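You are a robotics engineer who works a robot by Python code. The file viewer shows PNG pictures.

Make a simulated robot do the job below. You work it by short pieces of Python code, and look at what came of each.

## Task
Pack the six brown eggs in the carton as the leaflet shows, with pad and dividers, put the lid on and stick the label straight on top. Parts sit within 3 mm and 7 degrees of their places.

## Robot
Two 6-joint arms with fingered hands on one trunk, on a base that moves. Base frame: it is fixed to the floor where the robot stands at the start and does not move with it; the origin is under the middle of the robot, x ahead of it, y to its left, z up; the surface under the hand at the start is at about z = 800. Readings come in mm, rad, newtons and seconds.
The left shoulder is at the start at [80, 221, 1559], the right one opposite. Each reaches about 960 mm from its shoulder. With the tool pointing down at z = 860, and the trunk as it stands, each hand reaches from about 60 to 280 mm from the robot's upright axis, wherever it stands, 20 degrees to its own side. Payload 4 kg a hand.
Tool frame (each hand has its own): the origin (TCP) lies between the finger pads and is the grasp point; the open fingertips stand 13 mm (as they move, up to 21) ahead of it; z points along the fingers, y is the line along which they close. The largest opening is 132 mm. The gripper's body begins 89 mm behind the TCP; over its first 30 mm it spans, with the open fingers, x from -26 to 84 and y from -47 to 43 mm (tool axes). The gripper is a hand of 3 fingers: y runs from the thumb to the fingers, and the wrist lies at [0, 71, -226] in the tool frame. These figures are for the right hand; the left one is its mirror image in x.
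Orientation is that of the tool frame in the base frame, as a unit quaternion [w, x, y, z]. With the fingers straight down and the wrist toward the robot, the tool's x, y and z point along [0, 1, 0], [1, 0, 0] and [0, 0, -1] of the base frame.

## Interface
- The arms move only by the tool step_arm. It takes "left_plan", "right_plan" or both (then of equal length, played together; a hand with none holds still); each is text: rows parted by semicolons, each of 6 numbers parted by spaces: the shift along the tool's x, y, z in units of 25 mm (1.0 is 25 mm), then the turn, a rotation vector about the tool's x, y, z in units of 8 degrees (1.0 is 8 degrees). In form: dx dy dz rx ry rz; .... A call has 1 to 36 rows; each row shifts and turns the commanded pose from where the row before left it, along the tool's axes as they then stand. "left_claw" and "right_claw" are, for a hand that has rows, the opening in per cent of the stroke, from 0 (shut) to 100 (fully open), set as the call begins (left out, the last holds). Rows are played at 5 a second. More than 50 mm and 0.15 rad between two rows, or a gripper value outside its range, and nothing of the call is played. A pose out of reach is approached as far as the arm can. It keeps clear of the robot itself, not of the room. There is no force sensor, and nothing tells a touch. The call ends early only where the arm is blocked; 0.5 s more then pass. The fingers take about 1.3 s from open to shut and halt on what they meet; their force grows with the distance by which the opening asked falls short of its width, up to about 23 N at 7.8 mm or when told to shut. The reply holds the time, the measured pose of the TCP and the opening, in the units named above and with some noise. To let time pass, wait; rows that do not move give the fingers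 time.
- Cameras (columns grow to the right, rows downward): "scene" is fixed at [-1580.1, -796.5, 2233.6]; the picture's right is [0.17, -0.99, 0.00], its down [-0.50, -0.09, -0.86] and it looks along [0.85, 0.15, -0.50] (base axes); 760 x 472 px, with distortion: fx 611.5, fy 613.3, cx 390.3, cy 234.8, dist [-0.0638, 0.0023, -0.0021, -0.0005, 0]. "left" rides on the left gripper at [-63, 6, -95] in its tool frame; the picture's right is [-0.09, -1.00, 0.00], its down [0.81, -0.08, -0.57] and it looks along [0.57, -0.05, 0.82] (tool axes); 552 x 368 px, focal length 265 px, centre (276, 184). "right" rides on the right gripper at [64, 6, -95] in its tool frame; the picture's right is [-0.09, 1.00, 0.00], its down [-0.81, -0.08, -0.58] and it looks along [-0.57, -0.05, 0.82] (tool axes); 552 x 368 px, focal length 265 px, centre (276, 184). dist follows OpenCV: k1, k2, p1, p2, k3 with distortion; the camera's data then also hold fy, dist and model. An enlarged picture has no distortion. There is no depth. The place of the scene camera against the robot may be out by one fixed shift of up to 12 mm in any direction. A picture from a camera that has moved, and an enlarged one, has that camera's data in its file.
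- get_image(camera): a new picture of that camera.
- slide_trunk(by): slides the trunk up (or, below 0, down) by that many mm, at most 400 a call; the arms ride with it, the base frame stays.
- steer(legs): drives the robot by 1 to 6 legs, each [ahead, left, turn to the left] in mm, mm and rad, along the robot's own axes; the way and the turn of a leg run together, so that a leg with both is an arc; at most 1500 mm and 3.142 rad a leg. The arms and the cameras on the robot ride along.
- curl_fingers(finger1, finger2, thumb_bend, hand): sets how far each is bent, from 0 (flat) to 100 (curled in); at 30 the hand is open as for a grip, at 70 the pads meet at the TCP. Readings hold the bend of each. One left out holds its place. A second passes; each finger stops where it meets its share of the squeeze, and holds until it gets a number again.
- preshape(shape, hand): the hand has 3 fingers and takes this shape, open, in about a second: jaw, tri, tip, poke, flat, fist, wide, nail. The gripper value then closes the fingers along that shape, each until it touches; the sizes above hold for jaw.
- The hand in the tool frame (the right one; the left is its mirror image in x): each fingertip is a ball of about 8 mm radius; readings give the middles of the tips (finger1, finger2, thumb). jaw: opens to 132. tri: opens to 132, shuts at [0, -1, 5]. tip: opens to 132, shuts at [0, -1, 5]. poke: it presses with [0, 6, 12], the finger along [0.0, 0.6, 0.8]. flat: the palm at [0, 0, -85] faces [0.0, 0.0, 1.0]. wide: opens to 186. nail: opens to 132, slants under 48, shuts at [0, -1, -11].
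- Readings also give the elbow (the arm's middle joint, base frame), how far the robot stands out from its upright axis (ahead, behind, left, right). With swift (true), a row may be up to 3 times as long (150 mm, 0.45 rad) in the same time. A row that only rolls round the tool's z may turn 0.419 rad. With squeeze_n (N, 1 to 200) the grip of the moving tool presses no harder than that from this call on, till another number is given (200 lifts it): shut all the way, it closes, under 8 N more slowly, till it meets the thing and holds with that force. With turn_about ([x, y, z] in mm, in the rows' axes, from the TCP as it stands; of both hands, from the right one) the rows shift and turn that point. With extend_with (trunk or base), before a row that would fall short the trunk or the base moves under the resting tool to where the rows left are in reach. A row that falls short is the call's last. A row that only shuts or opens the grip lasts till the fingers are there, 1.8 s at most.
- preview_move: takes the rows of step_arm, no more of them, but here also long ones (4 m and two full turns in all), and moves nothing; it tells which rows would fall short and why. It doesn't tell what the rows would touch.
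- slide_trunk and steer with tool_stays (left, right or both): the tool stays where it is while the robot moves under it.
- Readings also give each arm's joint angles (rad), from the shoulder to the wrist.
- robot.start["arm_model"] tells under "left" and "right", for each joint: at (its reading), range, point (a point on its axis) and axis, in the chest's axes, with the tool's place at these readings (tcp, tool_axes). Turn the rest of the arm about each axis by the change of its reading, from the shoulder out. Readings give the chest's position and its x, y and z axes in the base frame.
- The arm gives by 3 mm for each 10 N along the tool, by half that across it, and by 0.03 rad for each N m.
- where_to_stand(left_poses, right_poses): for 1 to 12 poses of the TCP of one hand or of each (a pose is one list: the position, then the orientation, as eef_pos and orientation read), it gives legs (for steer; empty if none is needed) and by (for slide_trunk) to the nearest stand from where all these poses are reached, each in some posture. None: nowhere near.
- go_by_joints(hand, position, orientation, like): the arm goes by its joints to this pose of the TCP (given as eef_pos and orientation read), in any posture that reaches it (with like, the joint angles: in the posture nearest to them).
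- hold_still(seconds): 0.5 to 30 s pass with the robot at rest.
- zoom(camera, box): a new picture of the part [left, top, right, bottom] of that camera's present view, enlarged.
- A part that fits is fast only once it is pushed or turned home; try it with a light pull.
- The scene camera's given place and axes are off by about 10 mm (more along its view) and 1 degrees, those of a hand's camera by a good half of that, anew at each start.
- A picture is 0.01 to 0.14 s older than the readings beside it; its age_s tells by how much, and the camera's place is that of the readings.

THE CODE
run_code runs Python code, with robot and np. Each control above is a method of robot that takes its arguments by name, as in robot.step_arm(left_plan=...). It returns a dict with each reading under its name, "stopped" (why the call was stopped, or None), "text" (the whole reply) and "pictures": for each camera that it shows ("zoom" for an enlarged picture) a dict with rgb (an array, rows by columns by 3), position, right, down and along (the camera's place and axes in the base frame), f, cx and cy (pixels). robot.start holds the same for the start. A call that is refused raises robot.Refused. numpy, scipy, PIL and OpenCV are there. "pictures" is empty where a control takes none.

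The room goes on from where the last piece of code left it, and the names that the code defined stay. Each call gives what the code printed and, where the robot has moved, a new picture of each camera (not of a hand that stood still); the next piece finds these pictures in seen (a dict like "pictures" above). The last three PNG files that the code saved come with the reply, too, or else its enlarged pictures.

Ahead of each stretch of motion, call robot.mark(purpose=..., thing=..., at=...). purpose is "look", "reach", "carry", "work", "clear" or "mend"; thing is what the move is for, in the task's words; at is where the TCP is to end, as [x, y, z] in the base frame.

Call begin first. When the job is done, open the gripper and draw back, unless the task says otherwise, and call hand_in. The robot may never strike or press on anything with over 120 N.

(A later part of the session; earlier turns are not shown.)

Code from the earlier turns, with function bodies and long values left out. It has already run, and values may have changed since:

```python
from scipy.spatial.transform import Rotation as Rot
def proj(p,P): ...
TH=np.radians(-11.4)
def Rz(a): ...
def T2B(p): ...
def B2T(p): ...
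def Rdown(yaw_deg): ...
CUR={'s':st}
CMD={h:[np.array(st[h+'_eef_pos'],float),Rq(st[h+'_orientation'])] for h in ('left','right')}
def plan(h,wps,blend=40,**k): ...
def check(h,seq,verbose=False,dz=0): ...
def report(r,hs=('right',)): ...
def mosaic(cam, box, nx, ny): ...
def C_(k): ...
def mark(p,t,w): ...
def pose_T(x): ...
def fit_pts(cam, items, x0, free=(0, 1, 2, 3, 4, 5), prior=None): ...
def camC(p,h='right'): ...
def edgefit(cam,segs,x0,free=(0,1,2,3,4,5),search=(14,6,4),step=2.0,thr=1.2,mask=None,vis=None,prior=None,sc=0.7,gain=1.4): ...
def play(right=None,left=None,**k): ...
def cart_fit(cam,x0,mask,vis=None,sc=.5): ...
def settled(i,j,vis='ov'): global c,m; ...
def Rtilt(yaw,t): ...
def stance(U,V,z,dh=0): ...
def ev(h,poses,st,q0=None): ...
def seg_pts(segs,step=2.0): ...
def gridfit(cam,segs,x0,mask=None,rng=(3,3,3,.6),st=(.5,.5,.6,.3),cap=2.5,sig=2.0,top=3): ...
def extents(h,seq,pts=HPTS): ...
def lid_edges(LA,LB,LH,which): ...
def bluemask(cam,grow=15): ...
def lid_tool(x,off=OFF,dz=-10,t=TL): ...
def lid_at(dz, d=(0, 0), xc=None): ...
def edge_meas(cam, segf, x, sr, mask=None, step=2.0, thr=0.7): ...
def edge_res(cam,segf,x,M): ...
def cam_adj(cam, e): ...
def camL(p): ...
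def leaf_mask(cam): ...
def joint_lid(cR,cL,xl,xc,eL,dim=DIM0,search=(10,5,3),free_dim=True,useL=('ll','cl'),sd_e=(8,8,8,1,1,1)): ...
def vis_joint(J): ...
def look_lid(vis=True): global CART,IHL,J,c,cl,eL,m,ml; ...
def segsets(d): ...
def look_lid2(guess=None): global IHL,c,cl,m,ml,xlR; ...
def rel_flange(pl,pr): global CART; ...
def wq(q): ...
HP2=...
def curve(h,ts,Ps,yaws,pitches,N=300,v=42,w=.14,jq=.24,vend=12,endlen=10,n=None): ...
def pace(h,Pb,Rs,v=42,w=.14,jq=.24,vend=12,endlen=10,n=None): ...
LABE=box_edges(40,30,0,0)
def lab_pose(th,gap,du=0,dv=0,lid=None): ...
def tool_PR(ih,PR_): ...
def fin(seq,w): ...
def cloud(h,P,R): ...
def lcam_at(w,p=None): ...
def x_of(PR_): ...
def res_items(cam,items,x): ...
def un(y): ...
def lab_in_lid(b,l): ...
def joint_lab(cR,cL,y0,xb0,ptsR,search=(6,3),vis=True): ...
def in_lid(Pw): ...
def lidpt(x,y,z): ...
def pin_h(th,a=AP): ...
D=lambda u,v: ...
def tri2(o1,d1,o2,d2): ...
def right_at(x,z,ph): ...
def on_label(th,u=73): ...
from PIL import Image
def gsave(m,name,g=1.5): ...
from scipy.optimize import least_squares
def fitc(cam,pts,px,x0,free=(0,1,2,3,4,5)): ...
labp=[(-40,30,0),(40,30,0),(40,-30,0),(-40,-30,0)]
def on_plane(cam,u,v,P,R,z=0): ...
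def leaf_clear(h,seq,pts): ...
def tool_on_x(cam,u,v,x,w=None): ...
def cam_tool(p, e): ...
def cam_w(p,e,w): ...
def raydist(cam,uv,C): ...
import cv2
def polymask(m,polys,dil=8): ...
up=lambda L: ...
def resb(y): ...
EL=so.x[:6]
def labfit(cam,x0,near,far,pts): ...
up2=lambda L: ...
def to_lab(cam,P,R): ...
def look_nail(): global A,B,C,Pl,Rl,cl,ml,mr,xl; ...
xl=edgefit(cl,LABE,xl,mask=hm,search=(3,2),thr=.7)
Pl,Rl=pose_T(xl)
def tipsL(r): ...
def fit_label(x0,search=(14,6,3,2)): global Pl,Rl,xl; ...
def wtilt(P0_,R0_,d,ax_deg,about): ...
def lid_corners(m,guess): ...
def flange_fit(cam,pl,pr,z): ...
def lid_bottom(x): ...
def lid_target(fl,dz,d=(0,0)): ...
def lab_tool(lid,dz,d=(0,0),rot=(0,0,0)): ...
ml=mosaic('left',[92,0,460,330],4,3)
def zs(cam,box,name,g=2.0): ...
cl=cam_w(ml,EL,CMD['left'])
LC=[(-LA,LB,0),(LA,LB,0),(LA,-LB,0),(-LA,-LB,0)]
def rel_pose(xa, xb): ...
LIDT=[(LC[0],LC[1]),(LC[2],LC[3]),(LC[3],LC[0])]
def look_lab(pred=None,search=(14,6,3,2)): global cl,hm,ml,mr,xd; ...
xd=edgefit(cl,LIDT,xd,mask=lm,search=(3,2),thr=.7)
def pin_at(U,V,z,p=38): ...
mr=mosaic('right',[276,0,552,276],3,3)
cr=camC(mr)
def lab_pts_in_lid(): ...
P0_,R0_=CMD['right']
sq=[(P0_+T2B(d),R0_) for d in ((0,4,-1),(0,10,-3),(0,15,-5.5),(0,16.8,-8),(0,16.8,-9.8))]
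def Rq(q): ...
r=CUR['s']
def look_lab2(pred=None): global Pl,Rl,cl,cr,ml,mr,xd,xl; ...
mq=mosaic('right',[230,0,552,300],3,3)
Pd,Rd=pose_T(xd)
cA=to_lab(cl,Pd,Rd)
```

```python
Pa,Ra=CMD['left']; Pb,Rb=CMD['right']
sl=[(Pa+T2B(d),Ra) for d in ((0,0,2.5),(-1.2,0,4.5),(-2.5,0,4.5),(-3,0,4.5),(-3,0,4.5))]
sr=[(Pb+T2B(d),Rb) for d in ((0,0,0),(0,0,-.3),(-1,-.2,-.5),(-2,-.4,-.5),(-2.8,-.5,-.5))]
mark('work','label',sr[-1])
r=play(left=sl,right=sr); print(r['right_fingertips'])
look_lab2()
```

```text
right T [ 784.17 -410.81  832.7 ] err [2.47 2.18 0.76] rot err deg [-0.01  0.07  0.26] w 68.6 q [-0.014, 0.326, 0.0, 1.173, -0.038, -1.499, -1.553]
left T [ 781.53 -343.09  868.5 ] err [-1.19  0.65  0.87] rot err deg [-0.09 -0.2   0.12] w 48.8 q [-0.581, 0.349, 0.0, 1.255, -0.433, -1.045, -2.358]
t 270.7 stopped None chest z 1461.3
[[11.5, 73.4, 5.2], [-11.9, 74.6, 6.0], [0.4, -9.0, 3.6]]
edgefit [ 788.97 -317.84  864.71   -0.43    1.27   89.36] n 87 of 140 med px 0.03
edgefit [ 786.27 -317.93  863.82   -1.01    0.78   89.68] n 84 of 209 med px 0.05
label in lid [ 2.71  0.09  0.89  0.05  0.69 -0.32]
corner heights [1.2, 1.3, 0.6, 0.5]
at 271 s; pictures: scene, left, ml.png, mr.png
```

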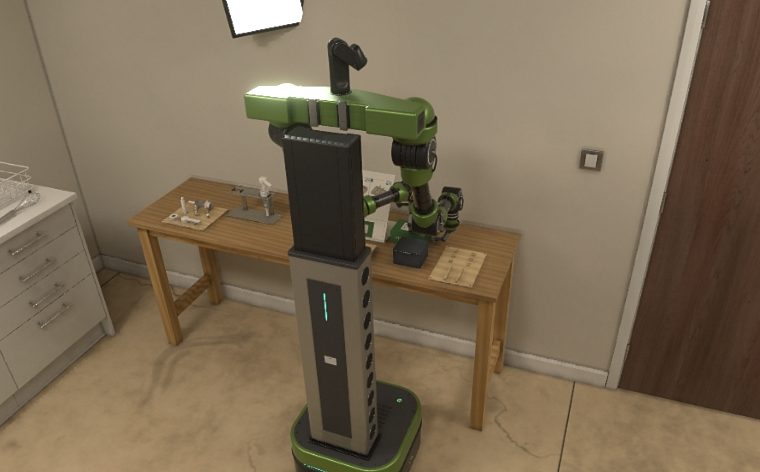

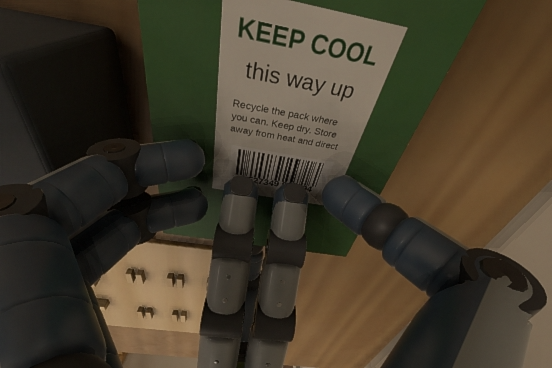

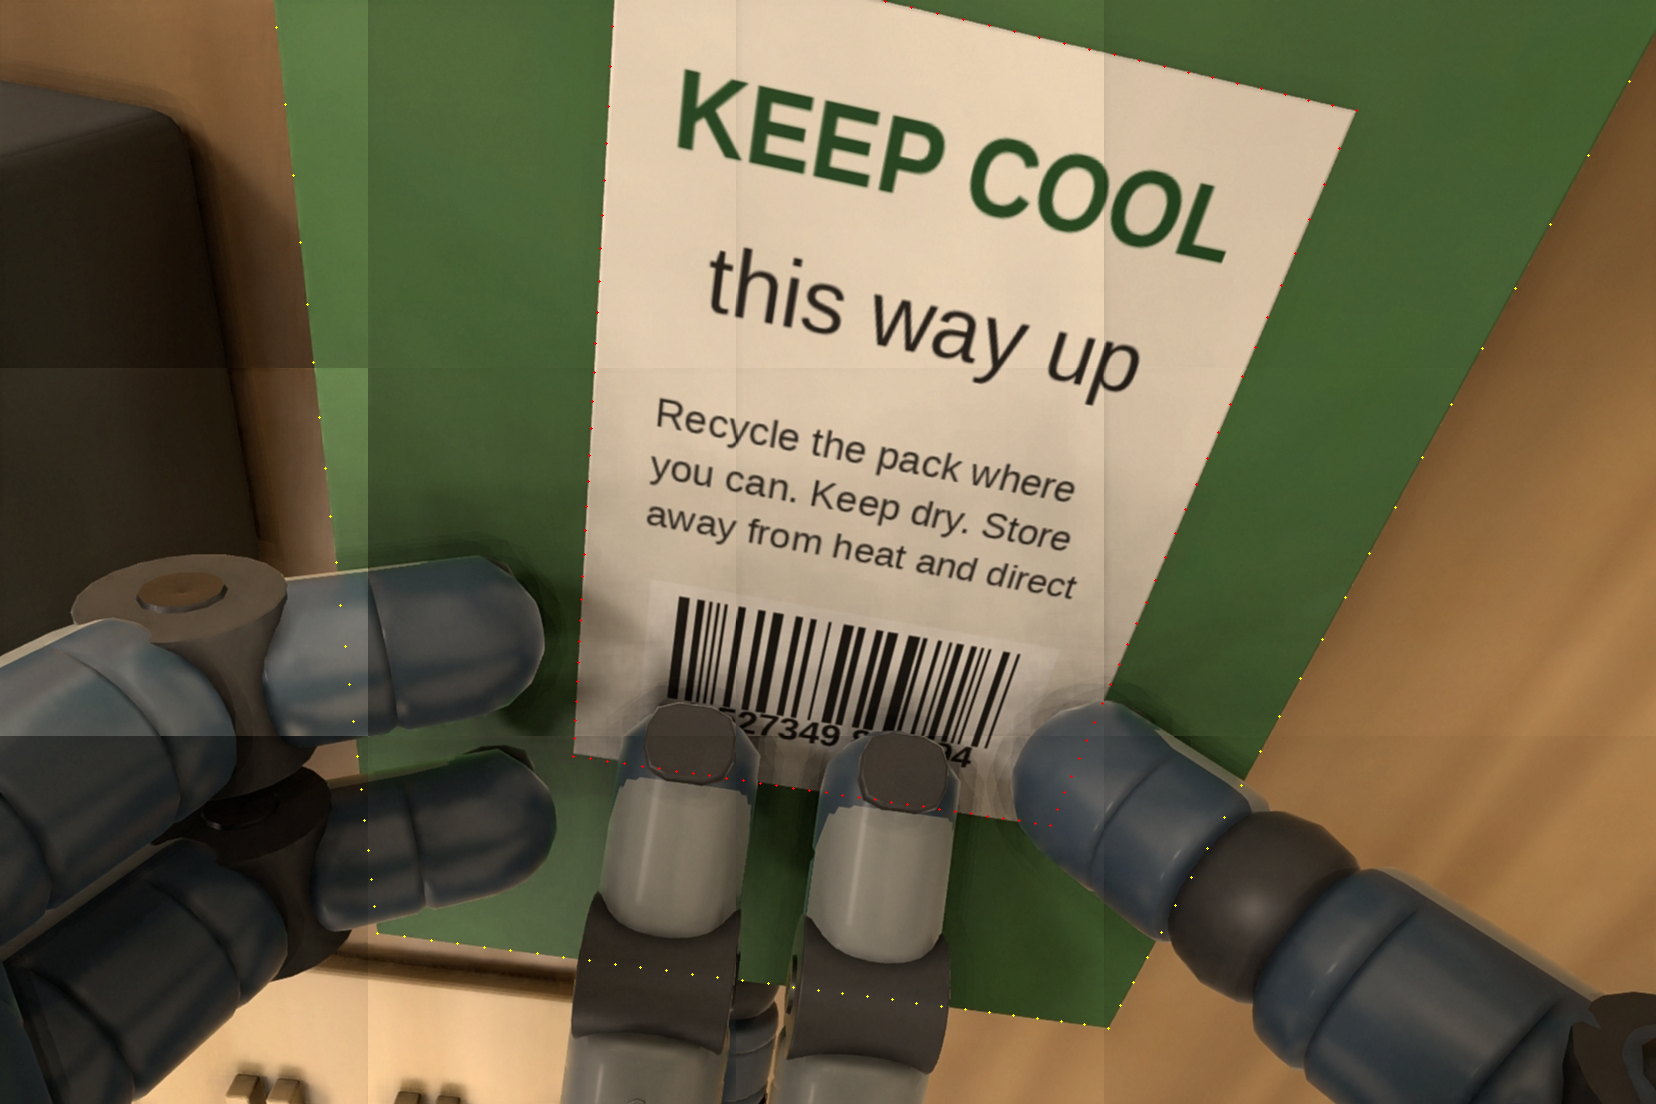

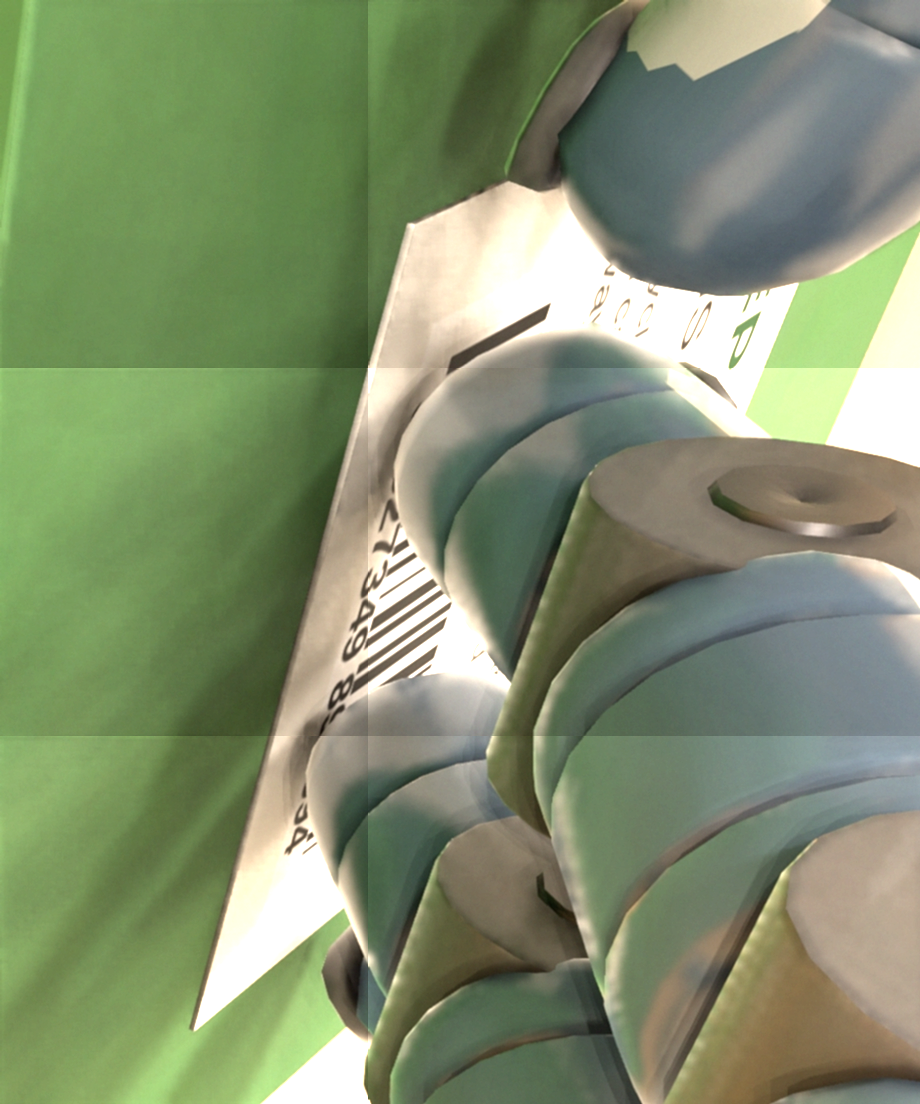

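```python
MRa=mr; MLa=ml
Pb,Rb=CMD['right']
sr=[(Pb+T2B(d),Rb) for d in ((0,0,-.5),(-1.2,0,-.7),(-2.5,0,-.7))]
r=play(right=sr); print(r['right_fingertips'])
look_lab2()
```

```text
right T [ 780.31 -411.89  832.3 ] err [1.11 1.1  1.06] rot err deg [-0.02  0.18  0.29] w 68.6 q [-0.012, 0.316, 0.0, 1.189, -0.038, -1.506, -1.555]
t 271.8 stopped None chest z 1461.4
[[11.5, 73.4, 5.2], [-11.9, 74.6, 6.0], [0.4, -9.0, 3.6]]
edgefit [ 788.94 -317.84  864.77   -0.51    1.21   89.36] n 87 of 140 med px 0.03
edgefit [ 786.24 -317.95  863.89   -1.03    0.75   89.68] n 85 of 209 med px 0.04
label in lid [ 2.7   0.11  0.88  0.04  0.63 -0.32]
corner heights [1.2, 1.2, 0.6, 0.5]
at 272 s; pictures: scene, right, ml.png, mr.png
```

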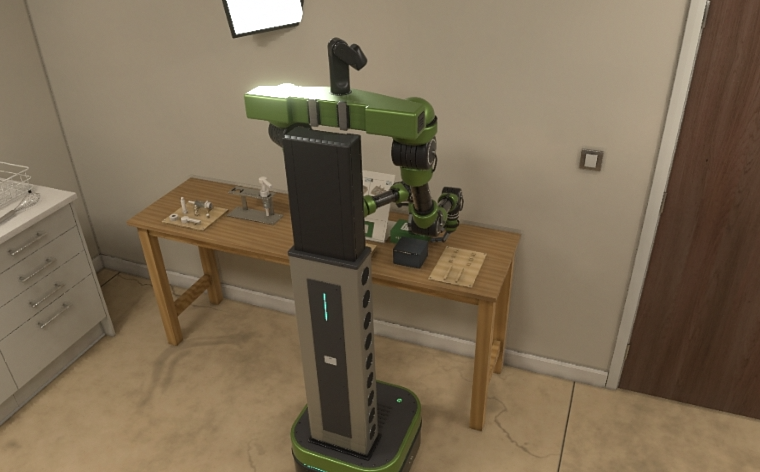

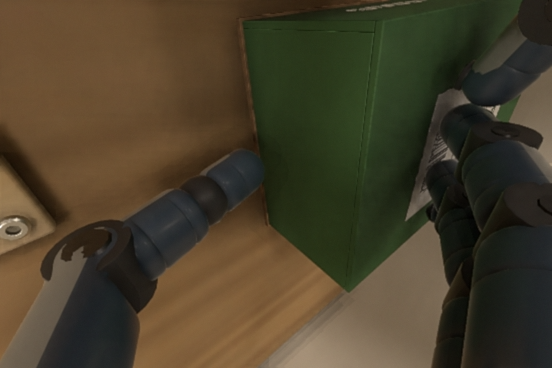

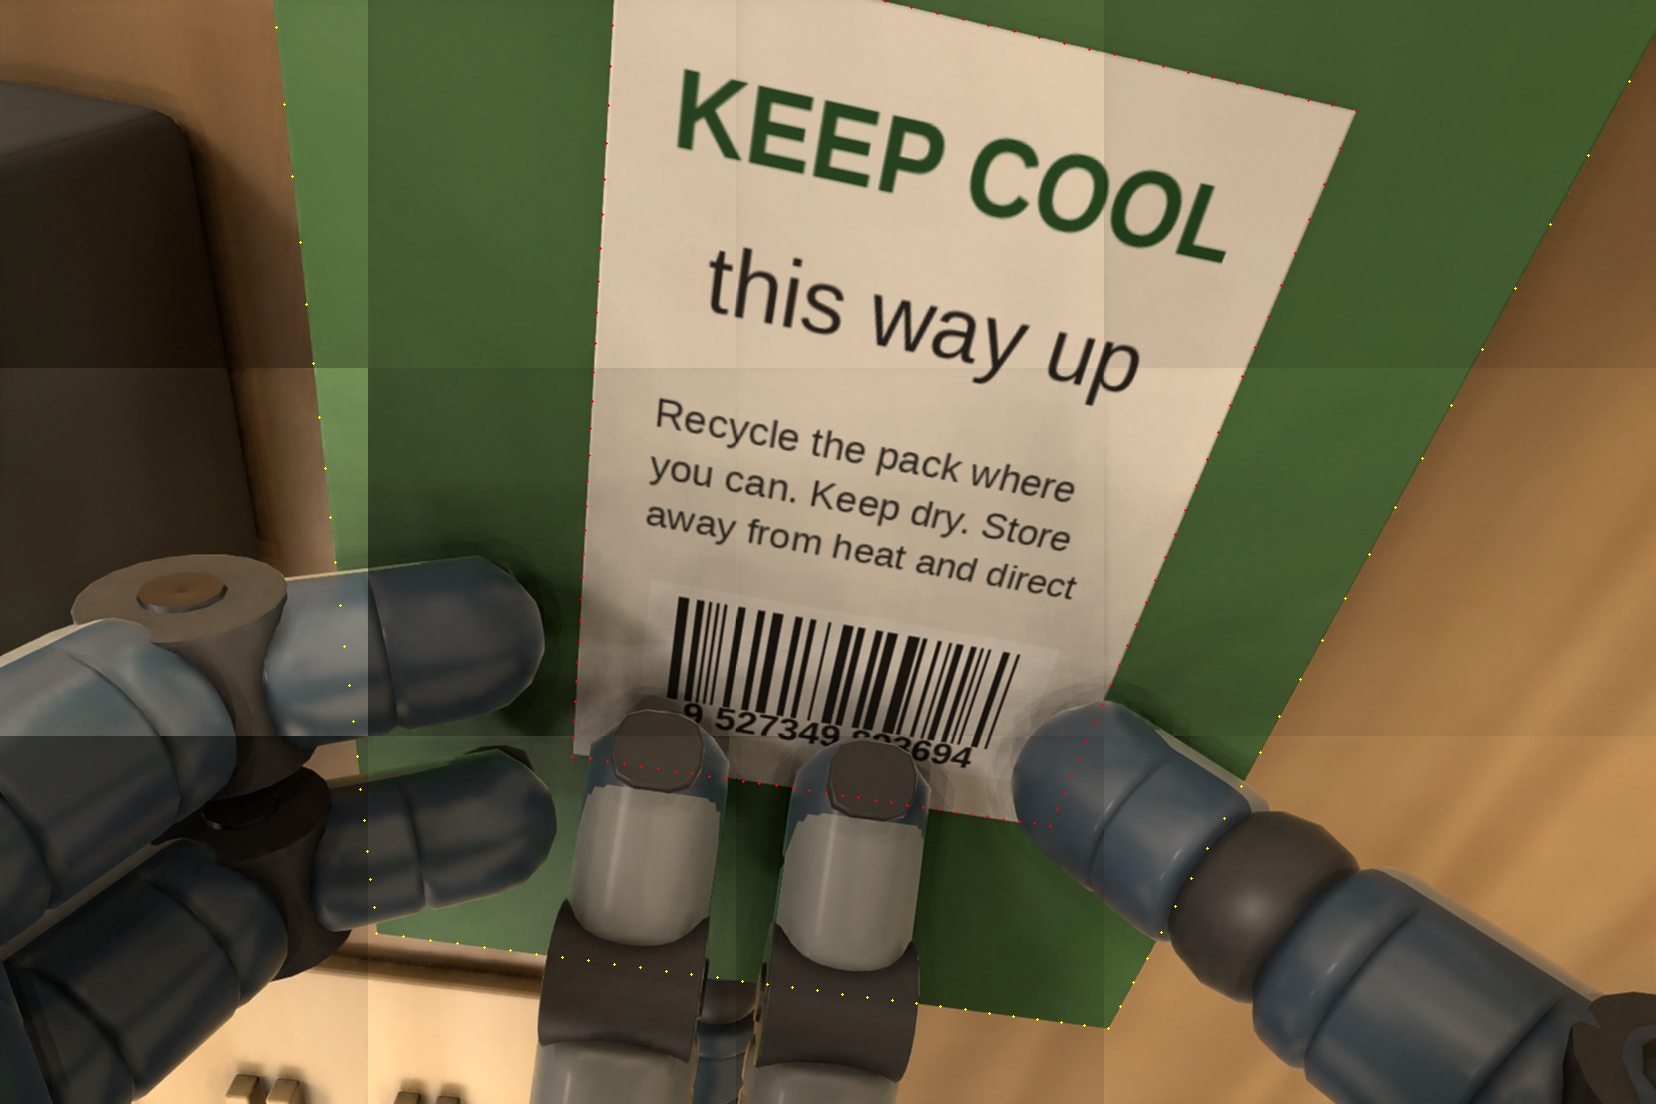

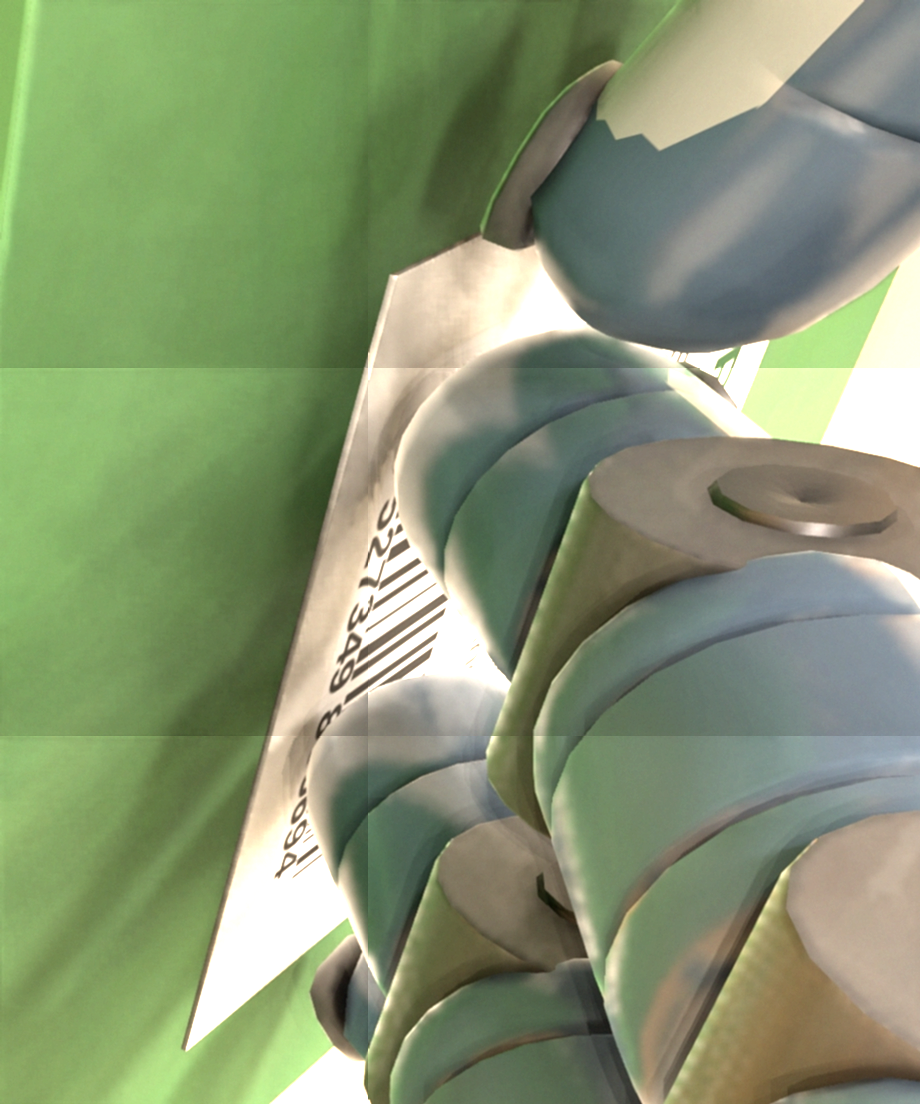

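```python
Pl,Rl=pose_T(xl); cA=to_lab(cl,Pl,Rl)
ma=mosaic('left',[210,160,320,215],2,1); Image.fromarray(np.clip(ma['rgb']*2.2,0,255).astype(np.uint8)).resize((ma['rgb'].shape[1]*2,ma['rgb'].shape[0]*2),Image.BICUBIC).save('a.png'); print(ma['rgb'].shape)
mb=mosaic('right',[400,85,470,225],1,3); Image.fromarray(np.clip(mb['rgb']*2.4,0,255).astype(np.uint8)).save('b.png'); print(mb['rgb'].shape)
# label seen from straight above, out of each camera, for matching the print
def rect(cam,P,R,x0=-46,x1=-16,y0=-36,y1=36,s=16):
    X,Y=np.meshgrid(np.arange(x0,x1,1/s),np.arange(y0,y1,1/s),indexing='ij')
    uv=proj(cam,P+np.c_[X.ravel(),Y.ravel(),np.zeros(X.size)]@R.T).astype(np.float32)
    return cv2.remap(cam['rgb'],uv[:,0].reshape(X.shape),uv[:,1].reshape(X.shape),cv2.INTER_CUBIC)
cr=camC(mr)
xrl=fit_pts(cr,[('p',labp[0],np.array((392,275))),('p',labp[3],np.array((187,1050))),('l',labp[0],labp[1],(480,237)),('l',labp[2],labp[3],(345,920)),('l',labp[1],labp[2],(766,345))],[787,-319,866.5,0,0,89.4],prior=[20,20,20,.3,.3,.3])
Pz,Rz_=pose_T(xrl)
a_=rect(cl,Pl,Rl); b_=rect(cr,Pz,Rz_)
Image.fromarray(np.clip(np.vstack([a_*1.8,b_*2.2]),0,255).astype(np.uint8)).save('c.png')
```

```text
(368, 920, 3)
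(1073, 552, 3)
pose [ 786.78 -318.08  864.57   -0.13   -0.68   89.08] rms px 1.1 max 2.3
at 272 s; pictures: a.png, b.png, c.png
```

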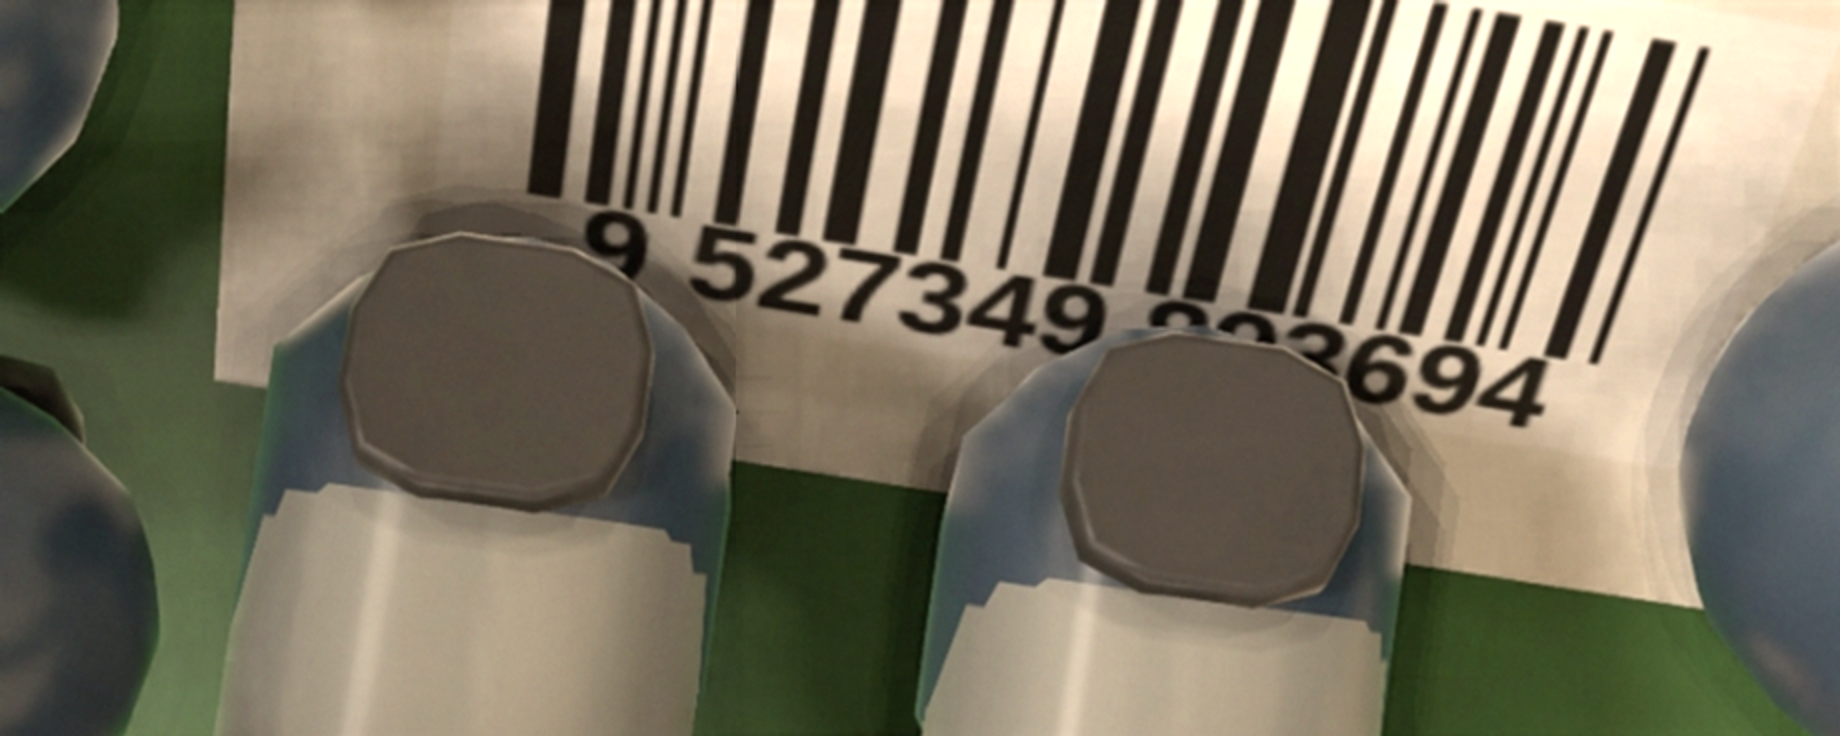

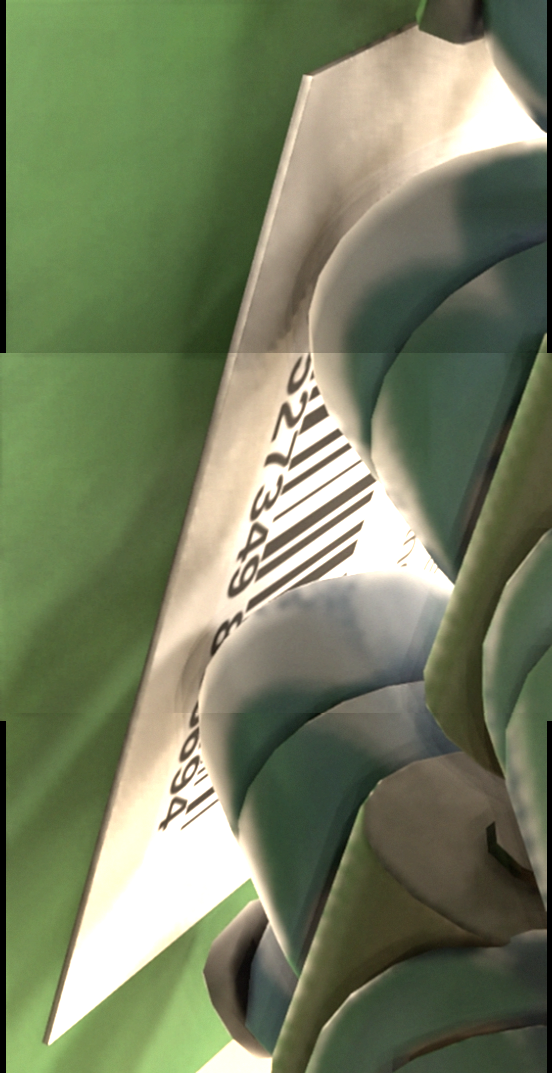

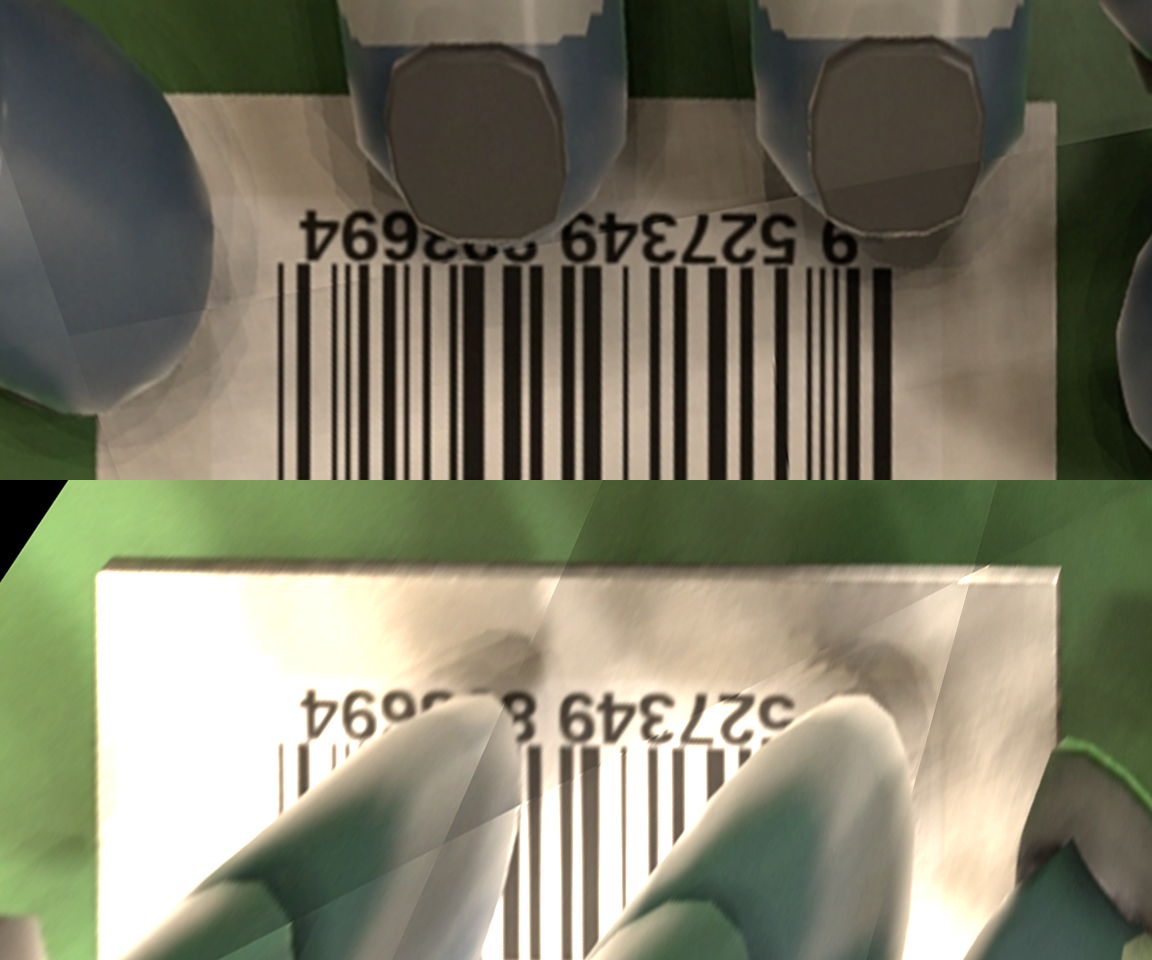

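```python
Pa,Ra=CMD['left']
wl=(Pa+T2B((0,26,48)),Ra)
s1=[(Pa+T2B(d),Ra) for d in ((0,6,4),(0,15,13),(0,21,24))]
s2=[(Pa+T2B(d),Ra) for d in ((0,24,36),(0,26,45),(0,26,48))]
print(leaf_clear('left',s1+s2,HP2))
mark('clear','label',wl)
r=play(left=s1,quiet=True); r=play(left=s2,left_claw=75)
ml=mosaic('left',[150,0,460,260],3,3); gsave(ml,'ml.png',1.6); print(ml['rgb'].shape); cl=cam_w(ml,EL,CMD['left'])
```

```text
[30. 21. 18. 20. 23. 24.]
left T [ 780.96 -315.46  914.3 ] err [-1.76  2.28 -1.33] rot err deg [-0.18 -0.13  0.04] w 97.8 q [-0.536, 0.309, 0.0, 1.452, -0.375, -1.171, -2.473]
t 273.8 stopped None chest z 1461.4
(1087, 1413, 3)
at 274 s; pictures: scene, left, ml.png
```

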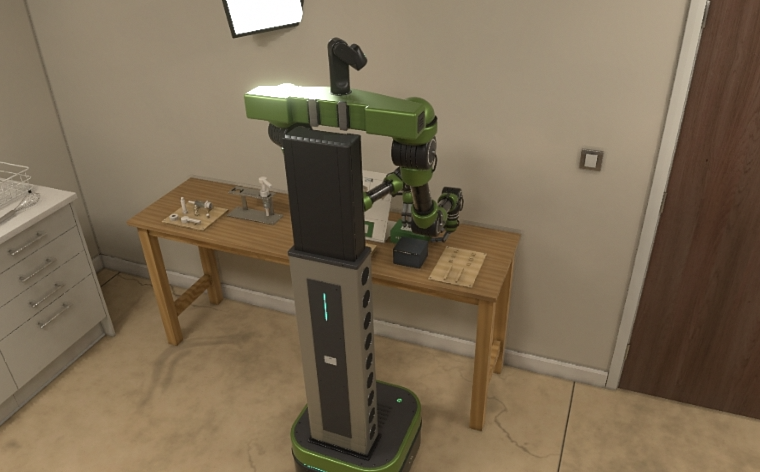

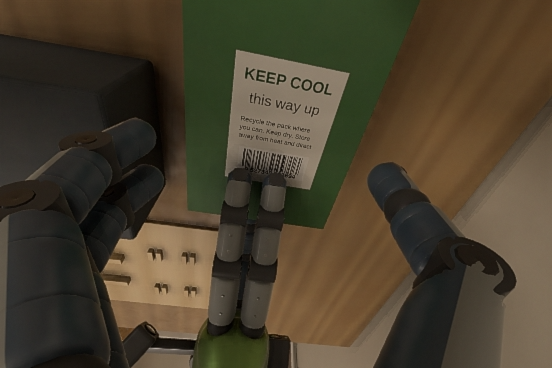

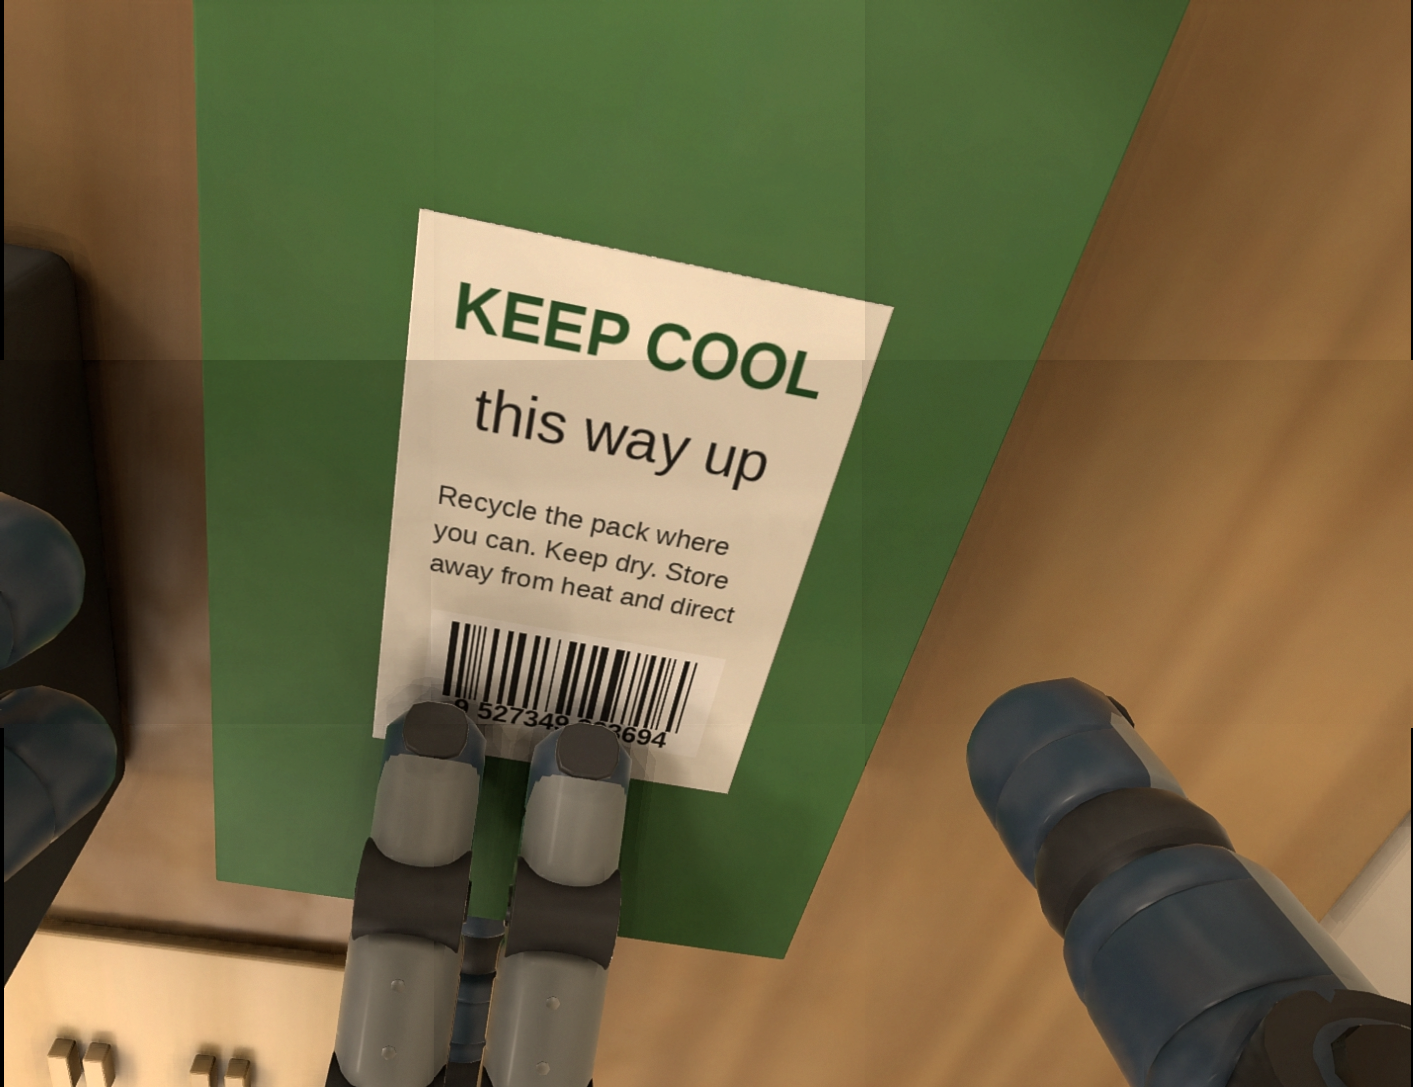

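```python
def measure(cl,lidpx,labpx,x0):
    def f(y):
        Pd,Rd=pose_T(y[:6]); Q=Rz(np.radians(y[8])); o=np.array([y[7],-y[6],0.45]); r=[]
        for it in lidpx+labpx:
            T_=(lambda q:Pd+Rd@np.array(q,float)) if it in lidpx else (lambda q:Pd+Rd@(o+Q@np.array(q,float)))
            if it[0]=='p': r+=list(proj(cl,T_(it[1]))-np.array(it[2]))
            else:
                a,b=proj(cl,T_(it[1])),proj(cl,T_(it[2]));n=np.array([b[1]-a[1],a[0]-b[0]]);r.append(n@(np.array(it[3])-a)/np.linalg.norm(n))
        return np.array(r)
    s=least_squares(f,np.r_[x0,0,0,0]); print('label off (U,V,yaw)',s.x[6:],'rms %.2f'%np.sqrt(np.mean(s.fun**2))); return s.x
LIDPX=[('p',LC[0],(216.5,880)),('p',LC[3],(784,959.5)),('l',LC[0],LC[1],(192.5,5)),('l',LC[2],LC[3],(1189,3))]
y=measure(cl,LIDPX,[('p',labp[0],(372.5,737)),('p',labp[1],(419.5,208.5)),('p',labp[2],(894.5,308)),('p',labp[3],(727.5,794))],xd)
xd=y[:6]; xl=np.r_[xd[:3]+[y[6],y[7],.45],xd[3:5],xd[5]+y[8]]
def look3():
    global ml,cl,xl,xd,mr
    ml=mosaic('left',[150,0,460,260],3,3); cl=cam_w(ml,EL,CMD['left'])
    hm_=polymask(ml,[[(365,690),(640,715),(640,1087),(300,1087)]],4)
    xl=edgefit(cl,LABE,xl,mask=hm_,search=(24,10,4,2),thr=.7); xd=edgefit(cl,LIDT,xd,mask=hm_,search=(10,4,2),thr=.7)
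    print('label in lid',rel_pose(xl,xd))
    im=np.clip(ml['rgb']*1.6,0,255).astype(np.uint8).copy()
    for E_,x_,col in ((LIDT,xd,(255,255,0)),(LABE,xl,(255,0,0))):
        P_,R_=pose_T(x_)
        for a_,b_ in E_:
            for t in np.linspace(0,1,30): cv2.circle(im,tuple(int(round(v)) for v in proj(cl,P_+R_@(np.array(a_)*t+np.array(b_)*(1-t)))),1,col,-1)
    Image.fromarray(im).save('ml.png')
    mr=mosaic('right',[390,50,510,230],2,3); gsave(mr,'mr.png',2.2)
look3()
Pb,Rb=CMD['right']
sr=[(Pb+T2B(d),Rb) for d in ((-.3,.3,-.9),(-.9,.4,-1.4),(-1.8,.4,-1.5),(-2.7,.4,-1.5))]
mark('work','label',sr[-1])
r=play(right=sr); print(r['right_fingertips'])
look3()
```

```text
label off (U,V,yaw) [ 2.7  -0.25 -0.39] rms 0.40
edgefit [ 788.96 -319.66  866.24   -0.97    0.9    89.34] n 110 of 140 med px 0.04
edgefit [ 786.34 -319.76  865.38   -1.03    0.77   89.67] n 151 of 209 med px 0.06
label in lid [ 2.62  0.1   0.86 -0.05  0.12 -0.33]
right T [ 777.88 -411.46  831.4 ] err [1.38 1.12 1.66] rot err deg [-0.02  0.18  0.29] w 68.7 q [-0.012, 0.312, 0.0, 1.187, -0.037, -1.499, -1.553]
t 275.1 stopped None chest z 1461.4
[[11.5, 73.4, 5.2], [-12.4, 75.6, 5.0], [0.4, -9.0, 3.6]]
edgefit [ 788.58 -319.4   865.94   -0.94    0.83   89.4 ] n 110 of 140 med px 0.04
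edgefit [ 786.03 -319.6   864.98   -1.04    0.76   89.67] n 145 of 209 med px 0.06
label in lid [ 2.55  0.2   0.96  0.01  0.12 -0.27]
at 275 s; pictures: scene, ml.png, mr.png
```

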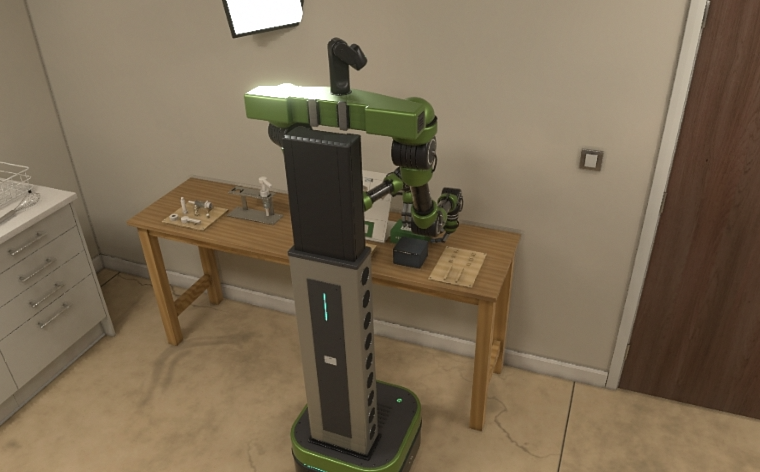

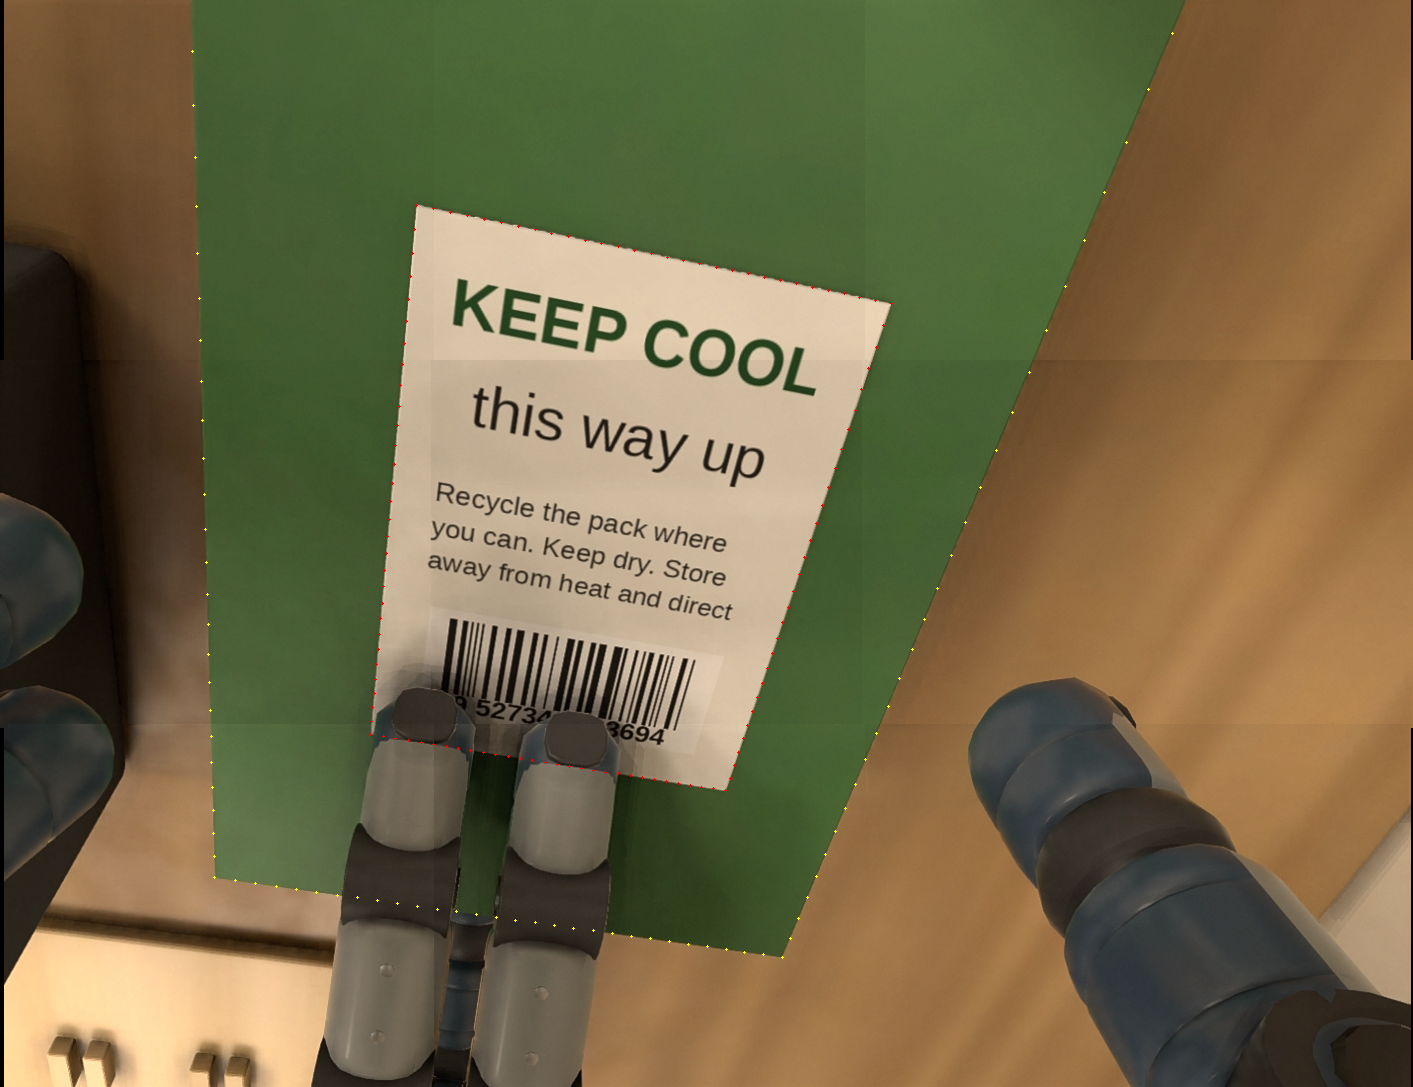

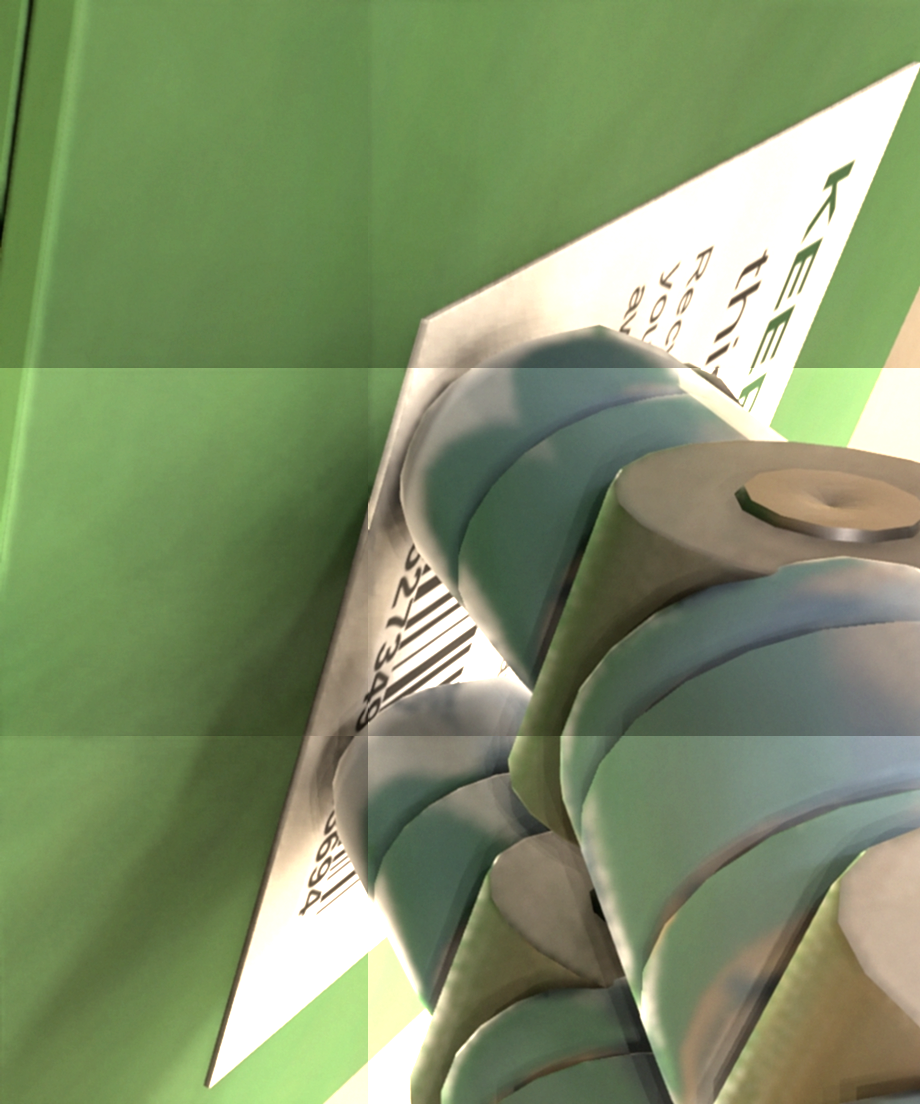

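```python
Pd,Rd=pose_T(xd); print(xd, B2T(CMD['left'][0]))
TH56=np.array([0,-37.1,-6.4])
# hand level with the lid as the left camera sees it, thumb side 1.5 deg lower
Rt=Rd@Rz(-np.pi/2)@Rz(-TH)@Rdown(-180)@Rot.from_rotvec([np.radians(-1.5),0,0]).as_matrix()
Rt=Rdown(-180.3)@Rot.from_rotvec([np.radians(-1.5),0,0]).as_matrix()
print('tips z',[(Rt@q)[2].round(1) for q in (TH56,np.array([12,36,-6.]),np.array([-12,36,-6.]))])
tgt=Pd+Rd@np.array([0,-36.5,10.6+4.5]); wl=(tgt-Rt@TH56,Rt); print(B2T(wl[0]))
Pb,Rb=CMD['right']
sl=plan('left',[wl],v=14,vend=5,endlen=8); n=len(sl)+2
sl=[tuple(CMD['left'])]*2+sl
sr=[(Pb+T2B(d),Rb) for d in ((0,0,3),(1,-6,8),(3,-18,12),(5,-28,14),(6,-32,14))]; sr=sr+[sr[-1]]*(n-len(sr))
print(leaf_clear('left',sl,HP2)); check('left',sl)
mark('work','label',wl[0]-[0,0,5])
r=play(left=sl,right=sr,left_claw=42); print(r['left_fingertips'],r['left_gripper_width'])
ml=mosaic('left',[138,0,483,276],4,3); cl=cam_w(ml,EL,CMD['left']); gsave(ml,'ml.png',1.6); print(ml['rgb'].shape)
mr=mosaic('right',[330,30,480,220],2,3); gsave(mr,'mr.png',2.0)
```

```text
[ 786.03 -319.6   864.98   -1.04    0.76   89.67] [ 782.72 -317.74  915.63]
tips z [np.float64(5.4), np.float64(6.9), np.float64(6.9)]
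[ 785.23 -319.31  874.76]
[24. 24. 21. 17. 14. 15. 16. 16. 16.]
left 9 rows; min margin 0.48 max step 0.04 end q [-0.54  0.35  0.    1.27 -0.37 -1.05 -2.52]
right T [ 783.36 -443.21  845.2 ] err [0.86 1.38 1.46] rot err deg [-0.02  0.18  0.29] w 68.4 q [0.051, 0.321, 0.0, 1.216, -0.037, -1.536, -1.618]
left T [ 783.59 -318.4   874.6 ] err [-1.64  0.92 -0.16] rot err deg [-0.17  0.11 -0.07] w 55.3 q [-0.539, 0.333, 0.0, 1.304, -0.365, -1.063, -2.527]
t 277.4 stopped None chest z 1461.4
[[-11.7, 36.0, -5.8], [12.1, 34.9, -5.9], [0.3, -35.9, -7.3]] 55.3
(1104, 1584, 3)
at 277 s; pictures: scene, right, left, ml.png, mr.png
```

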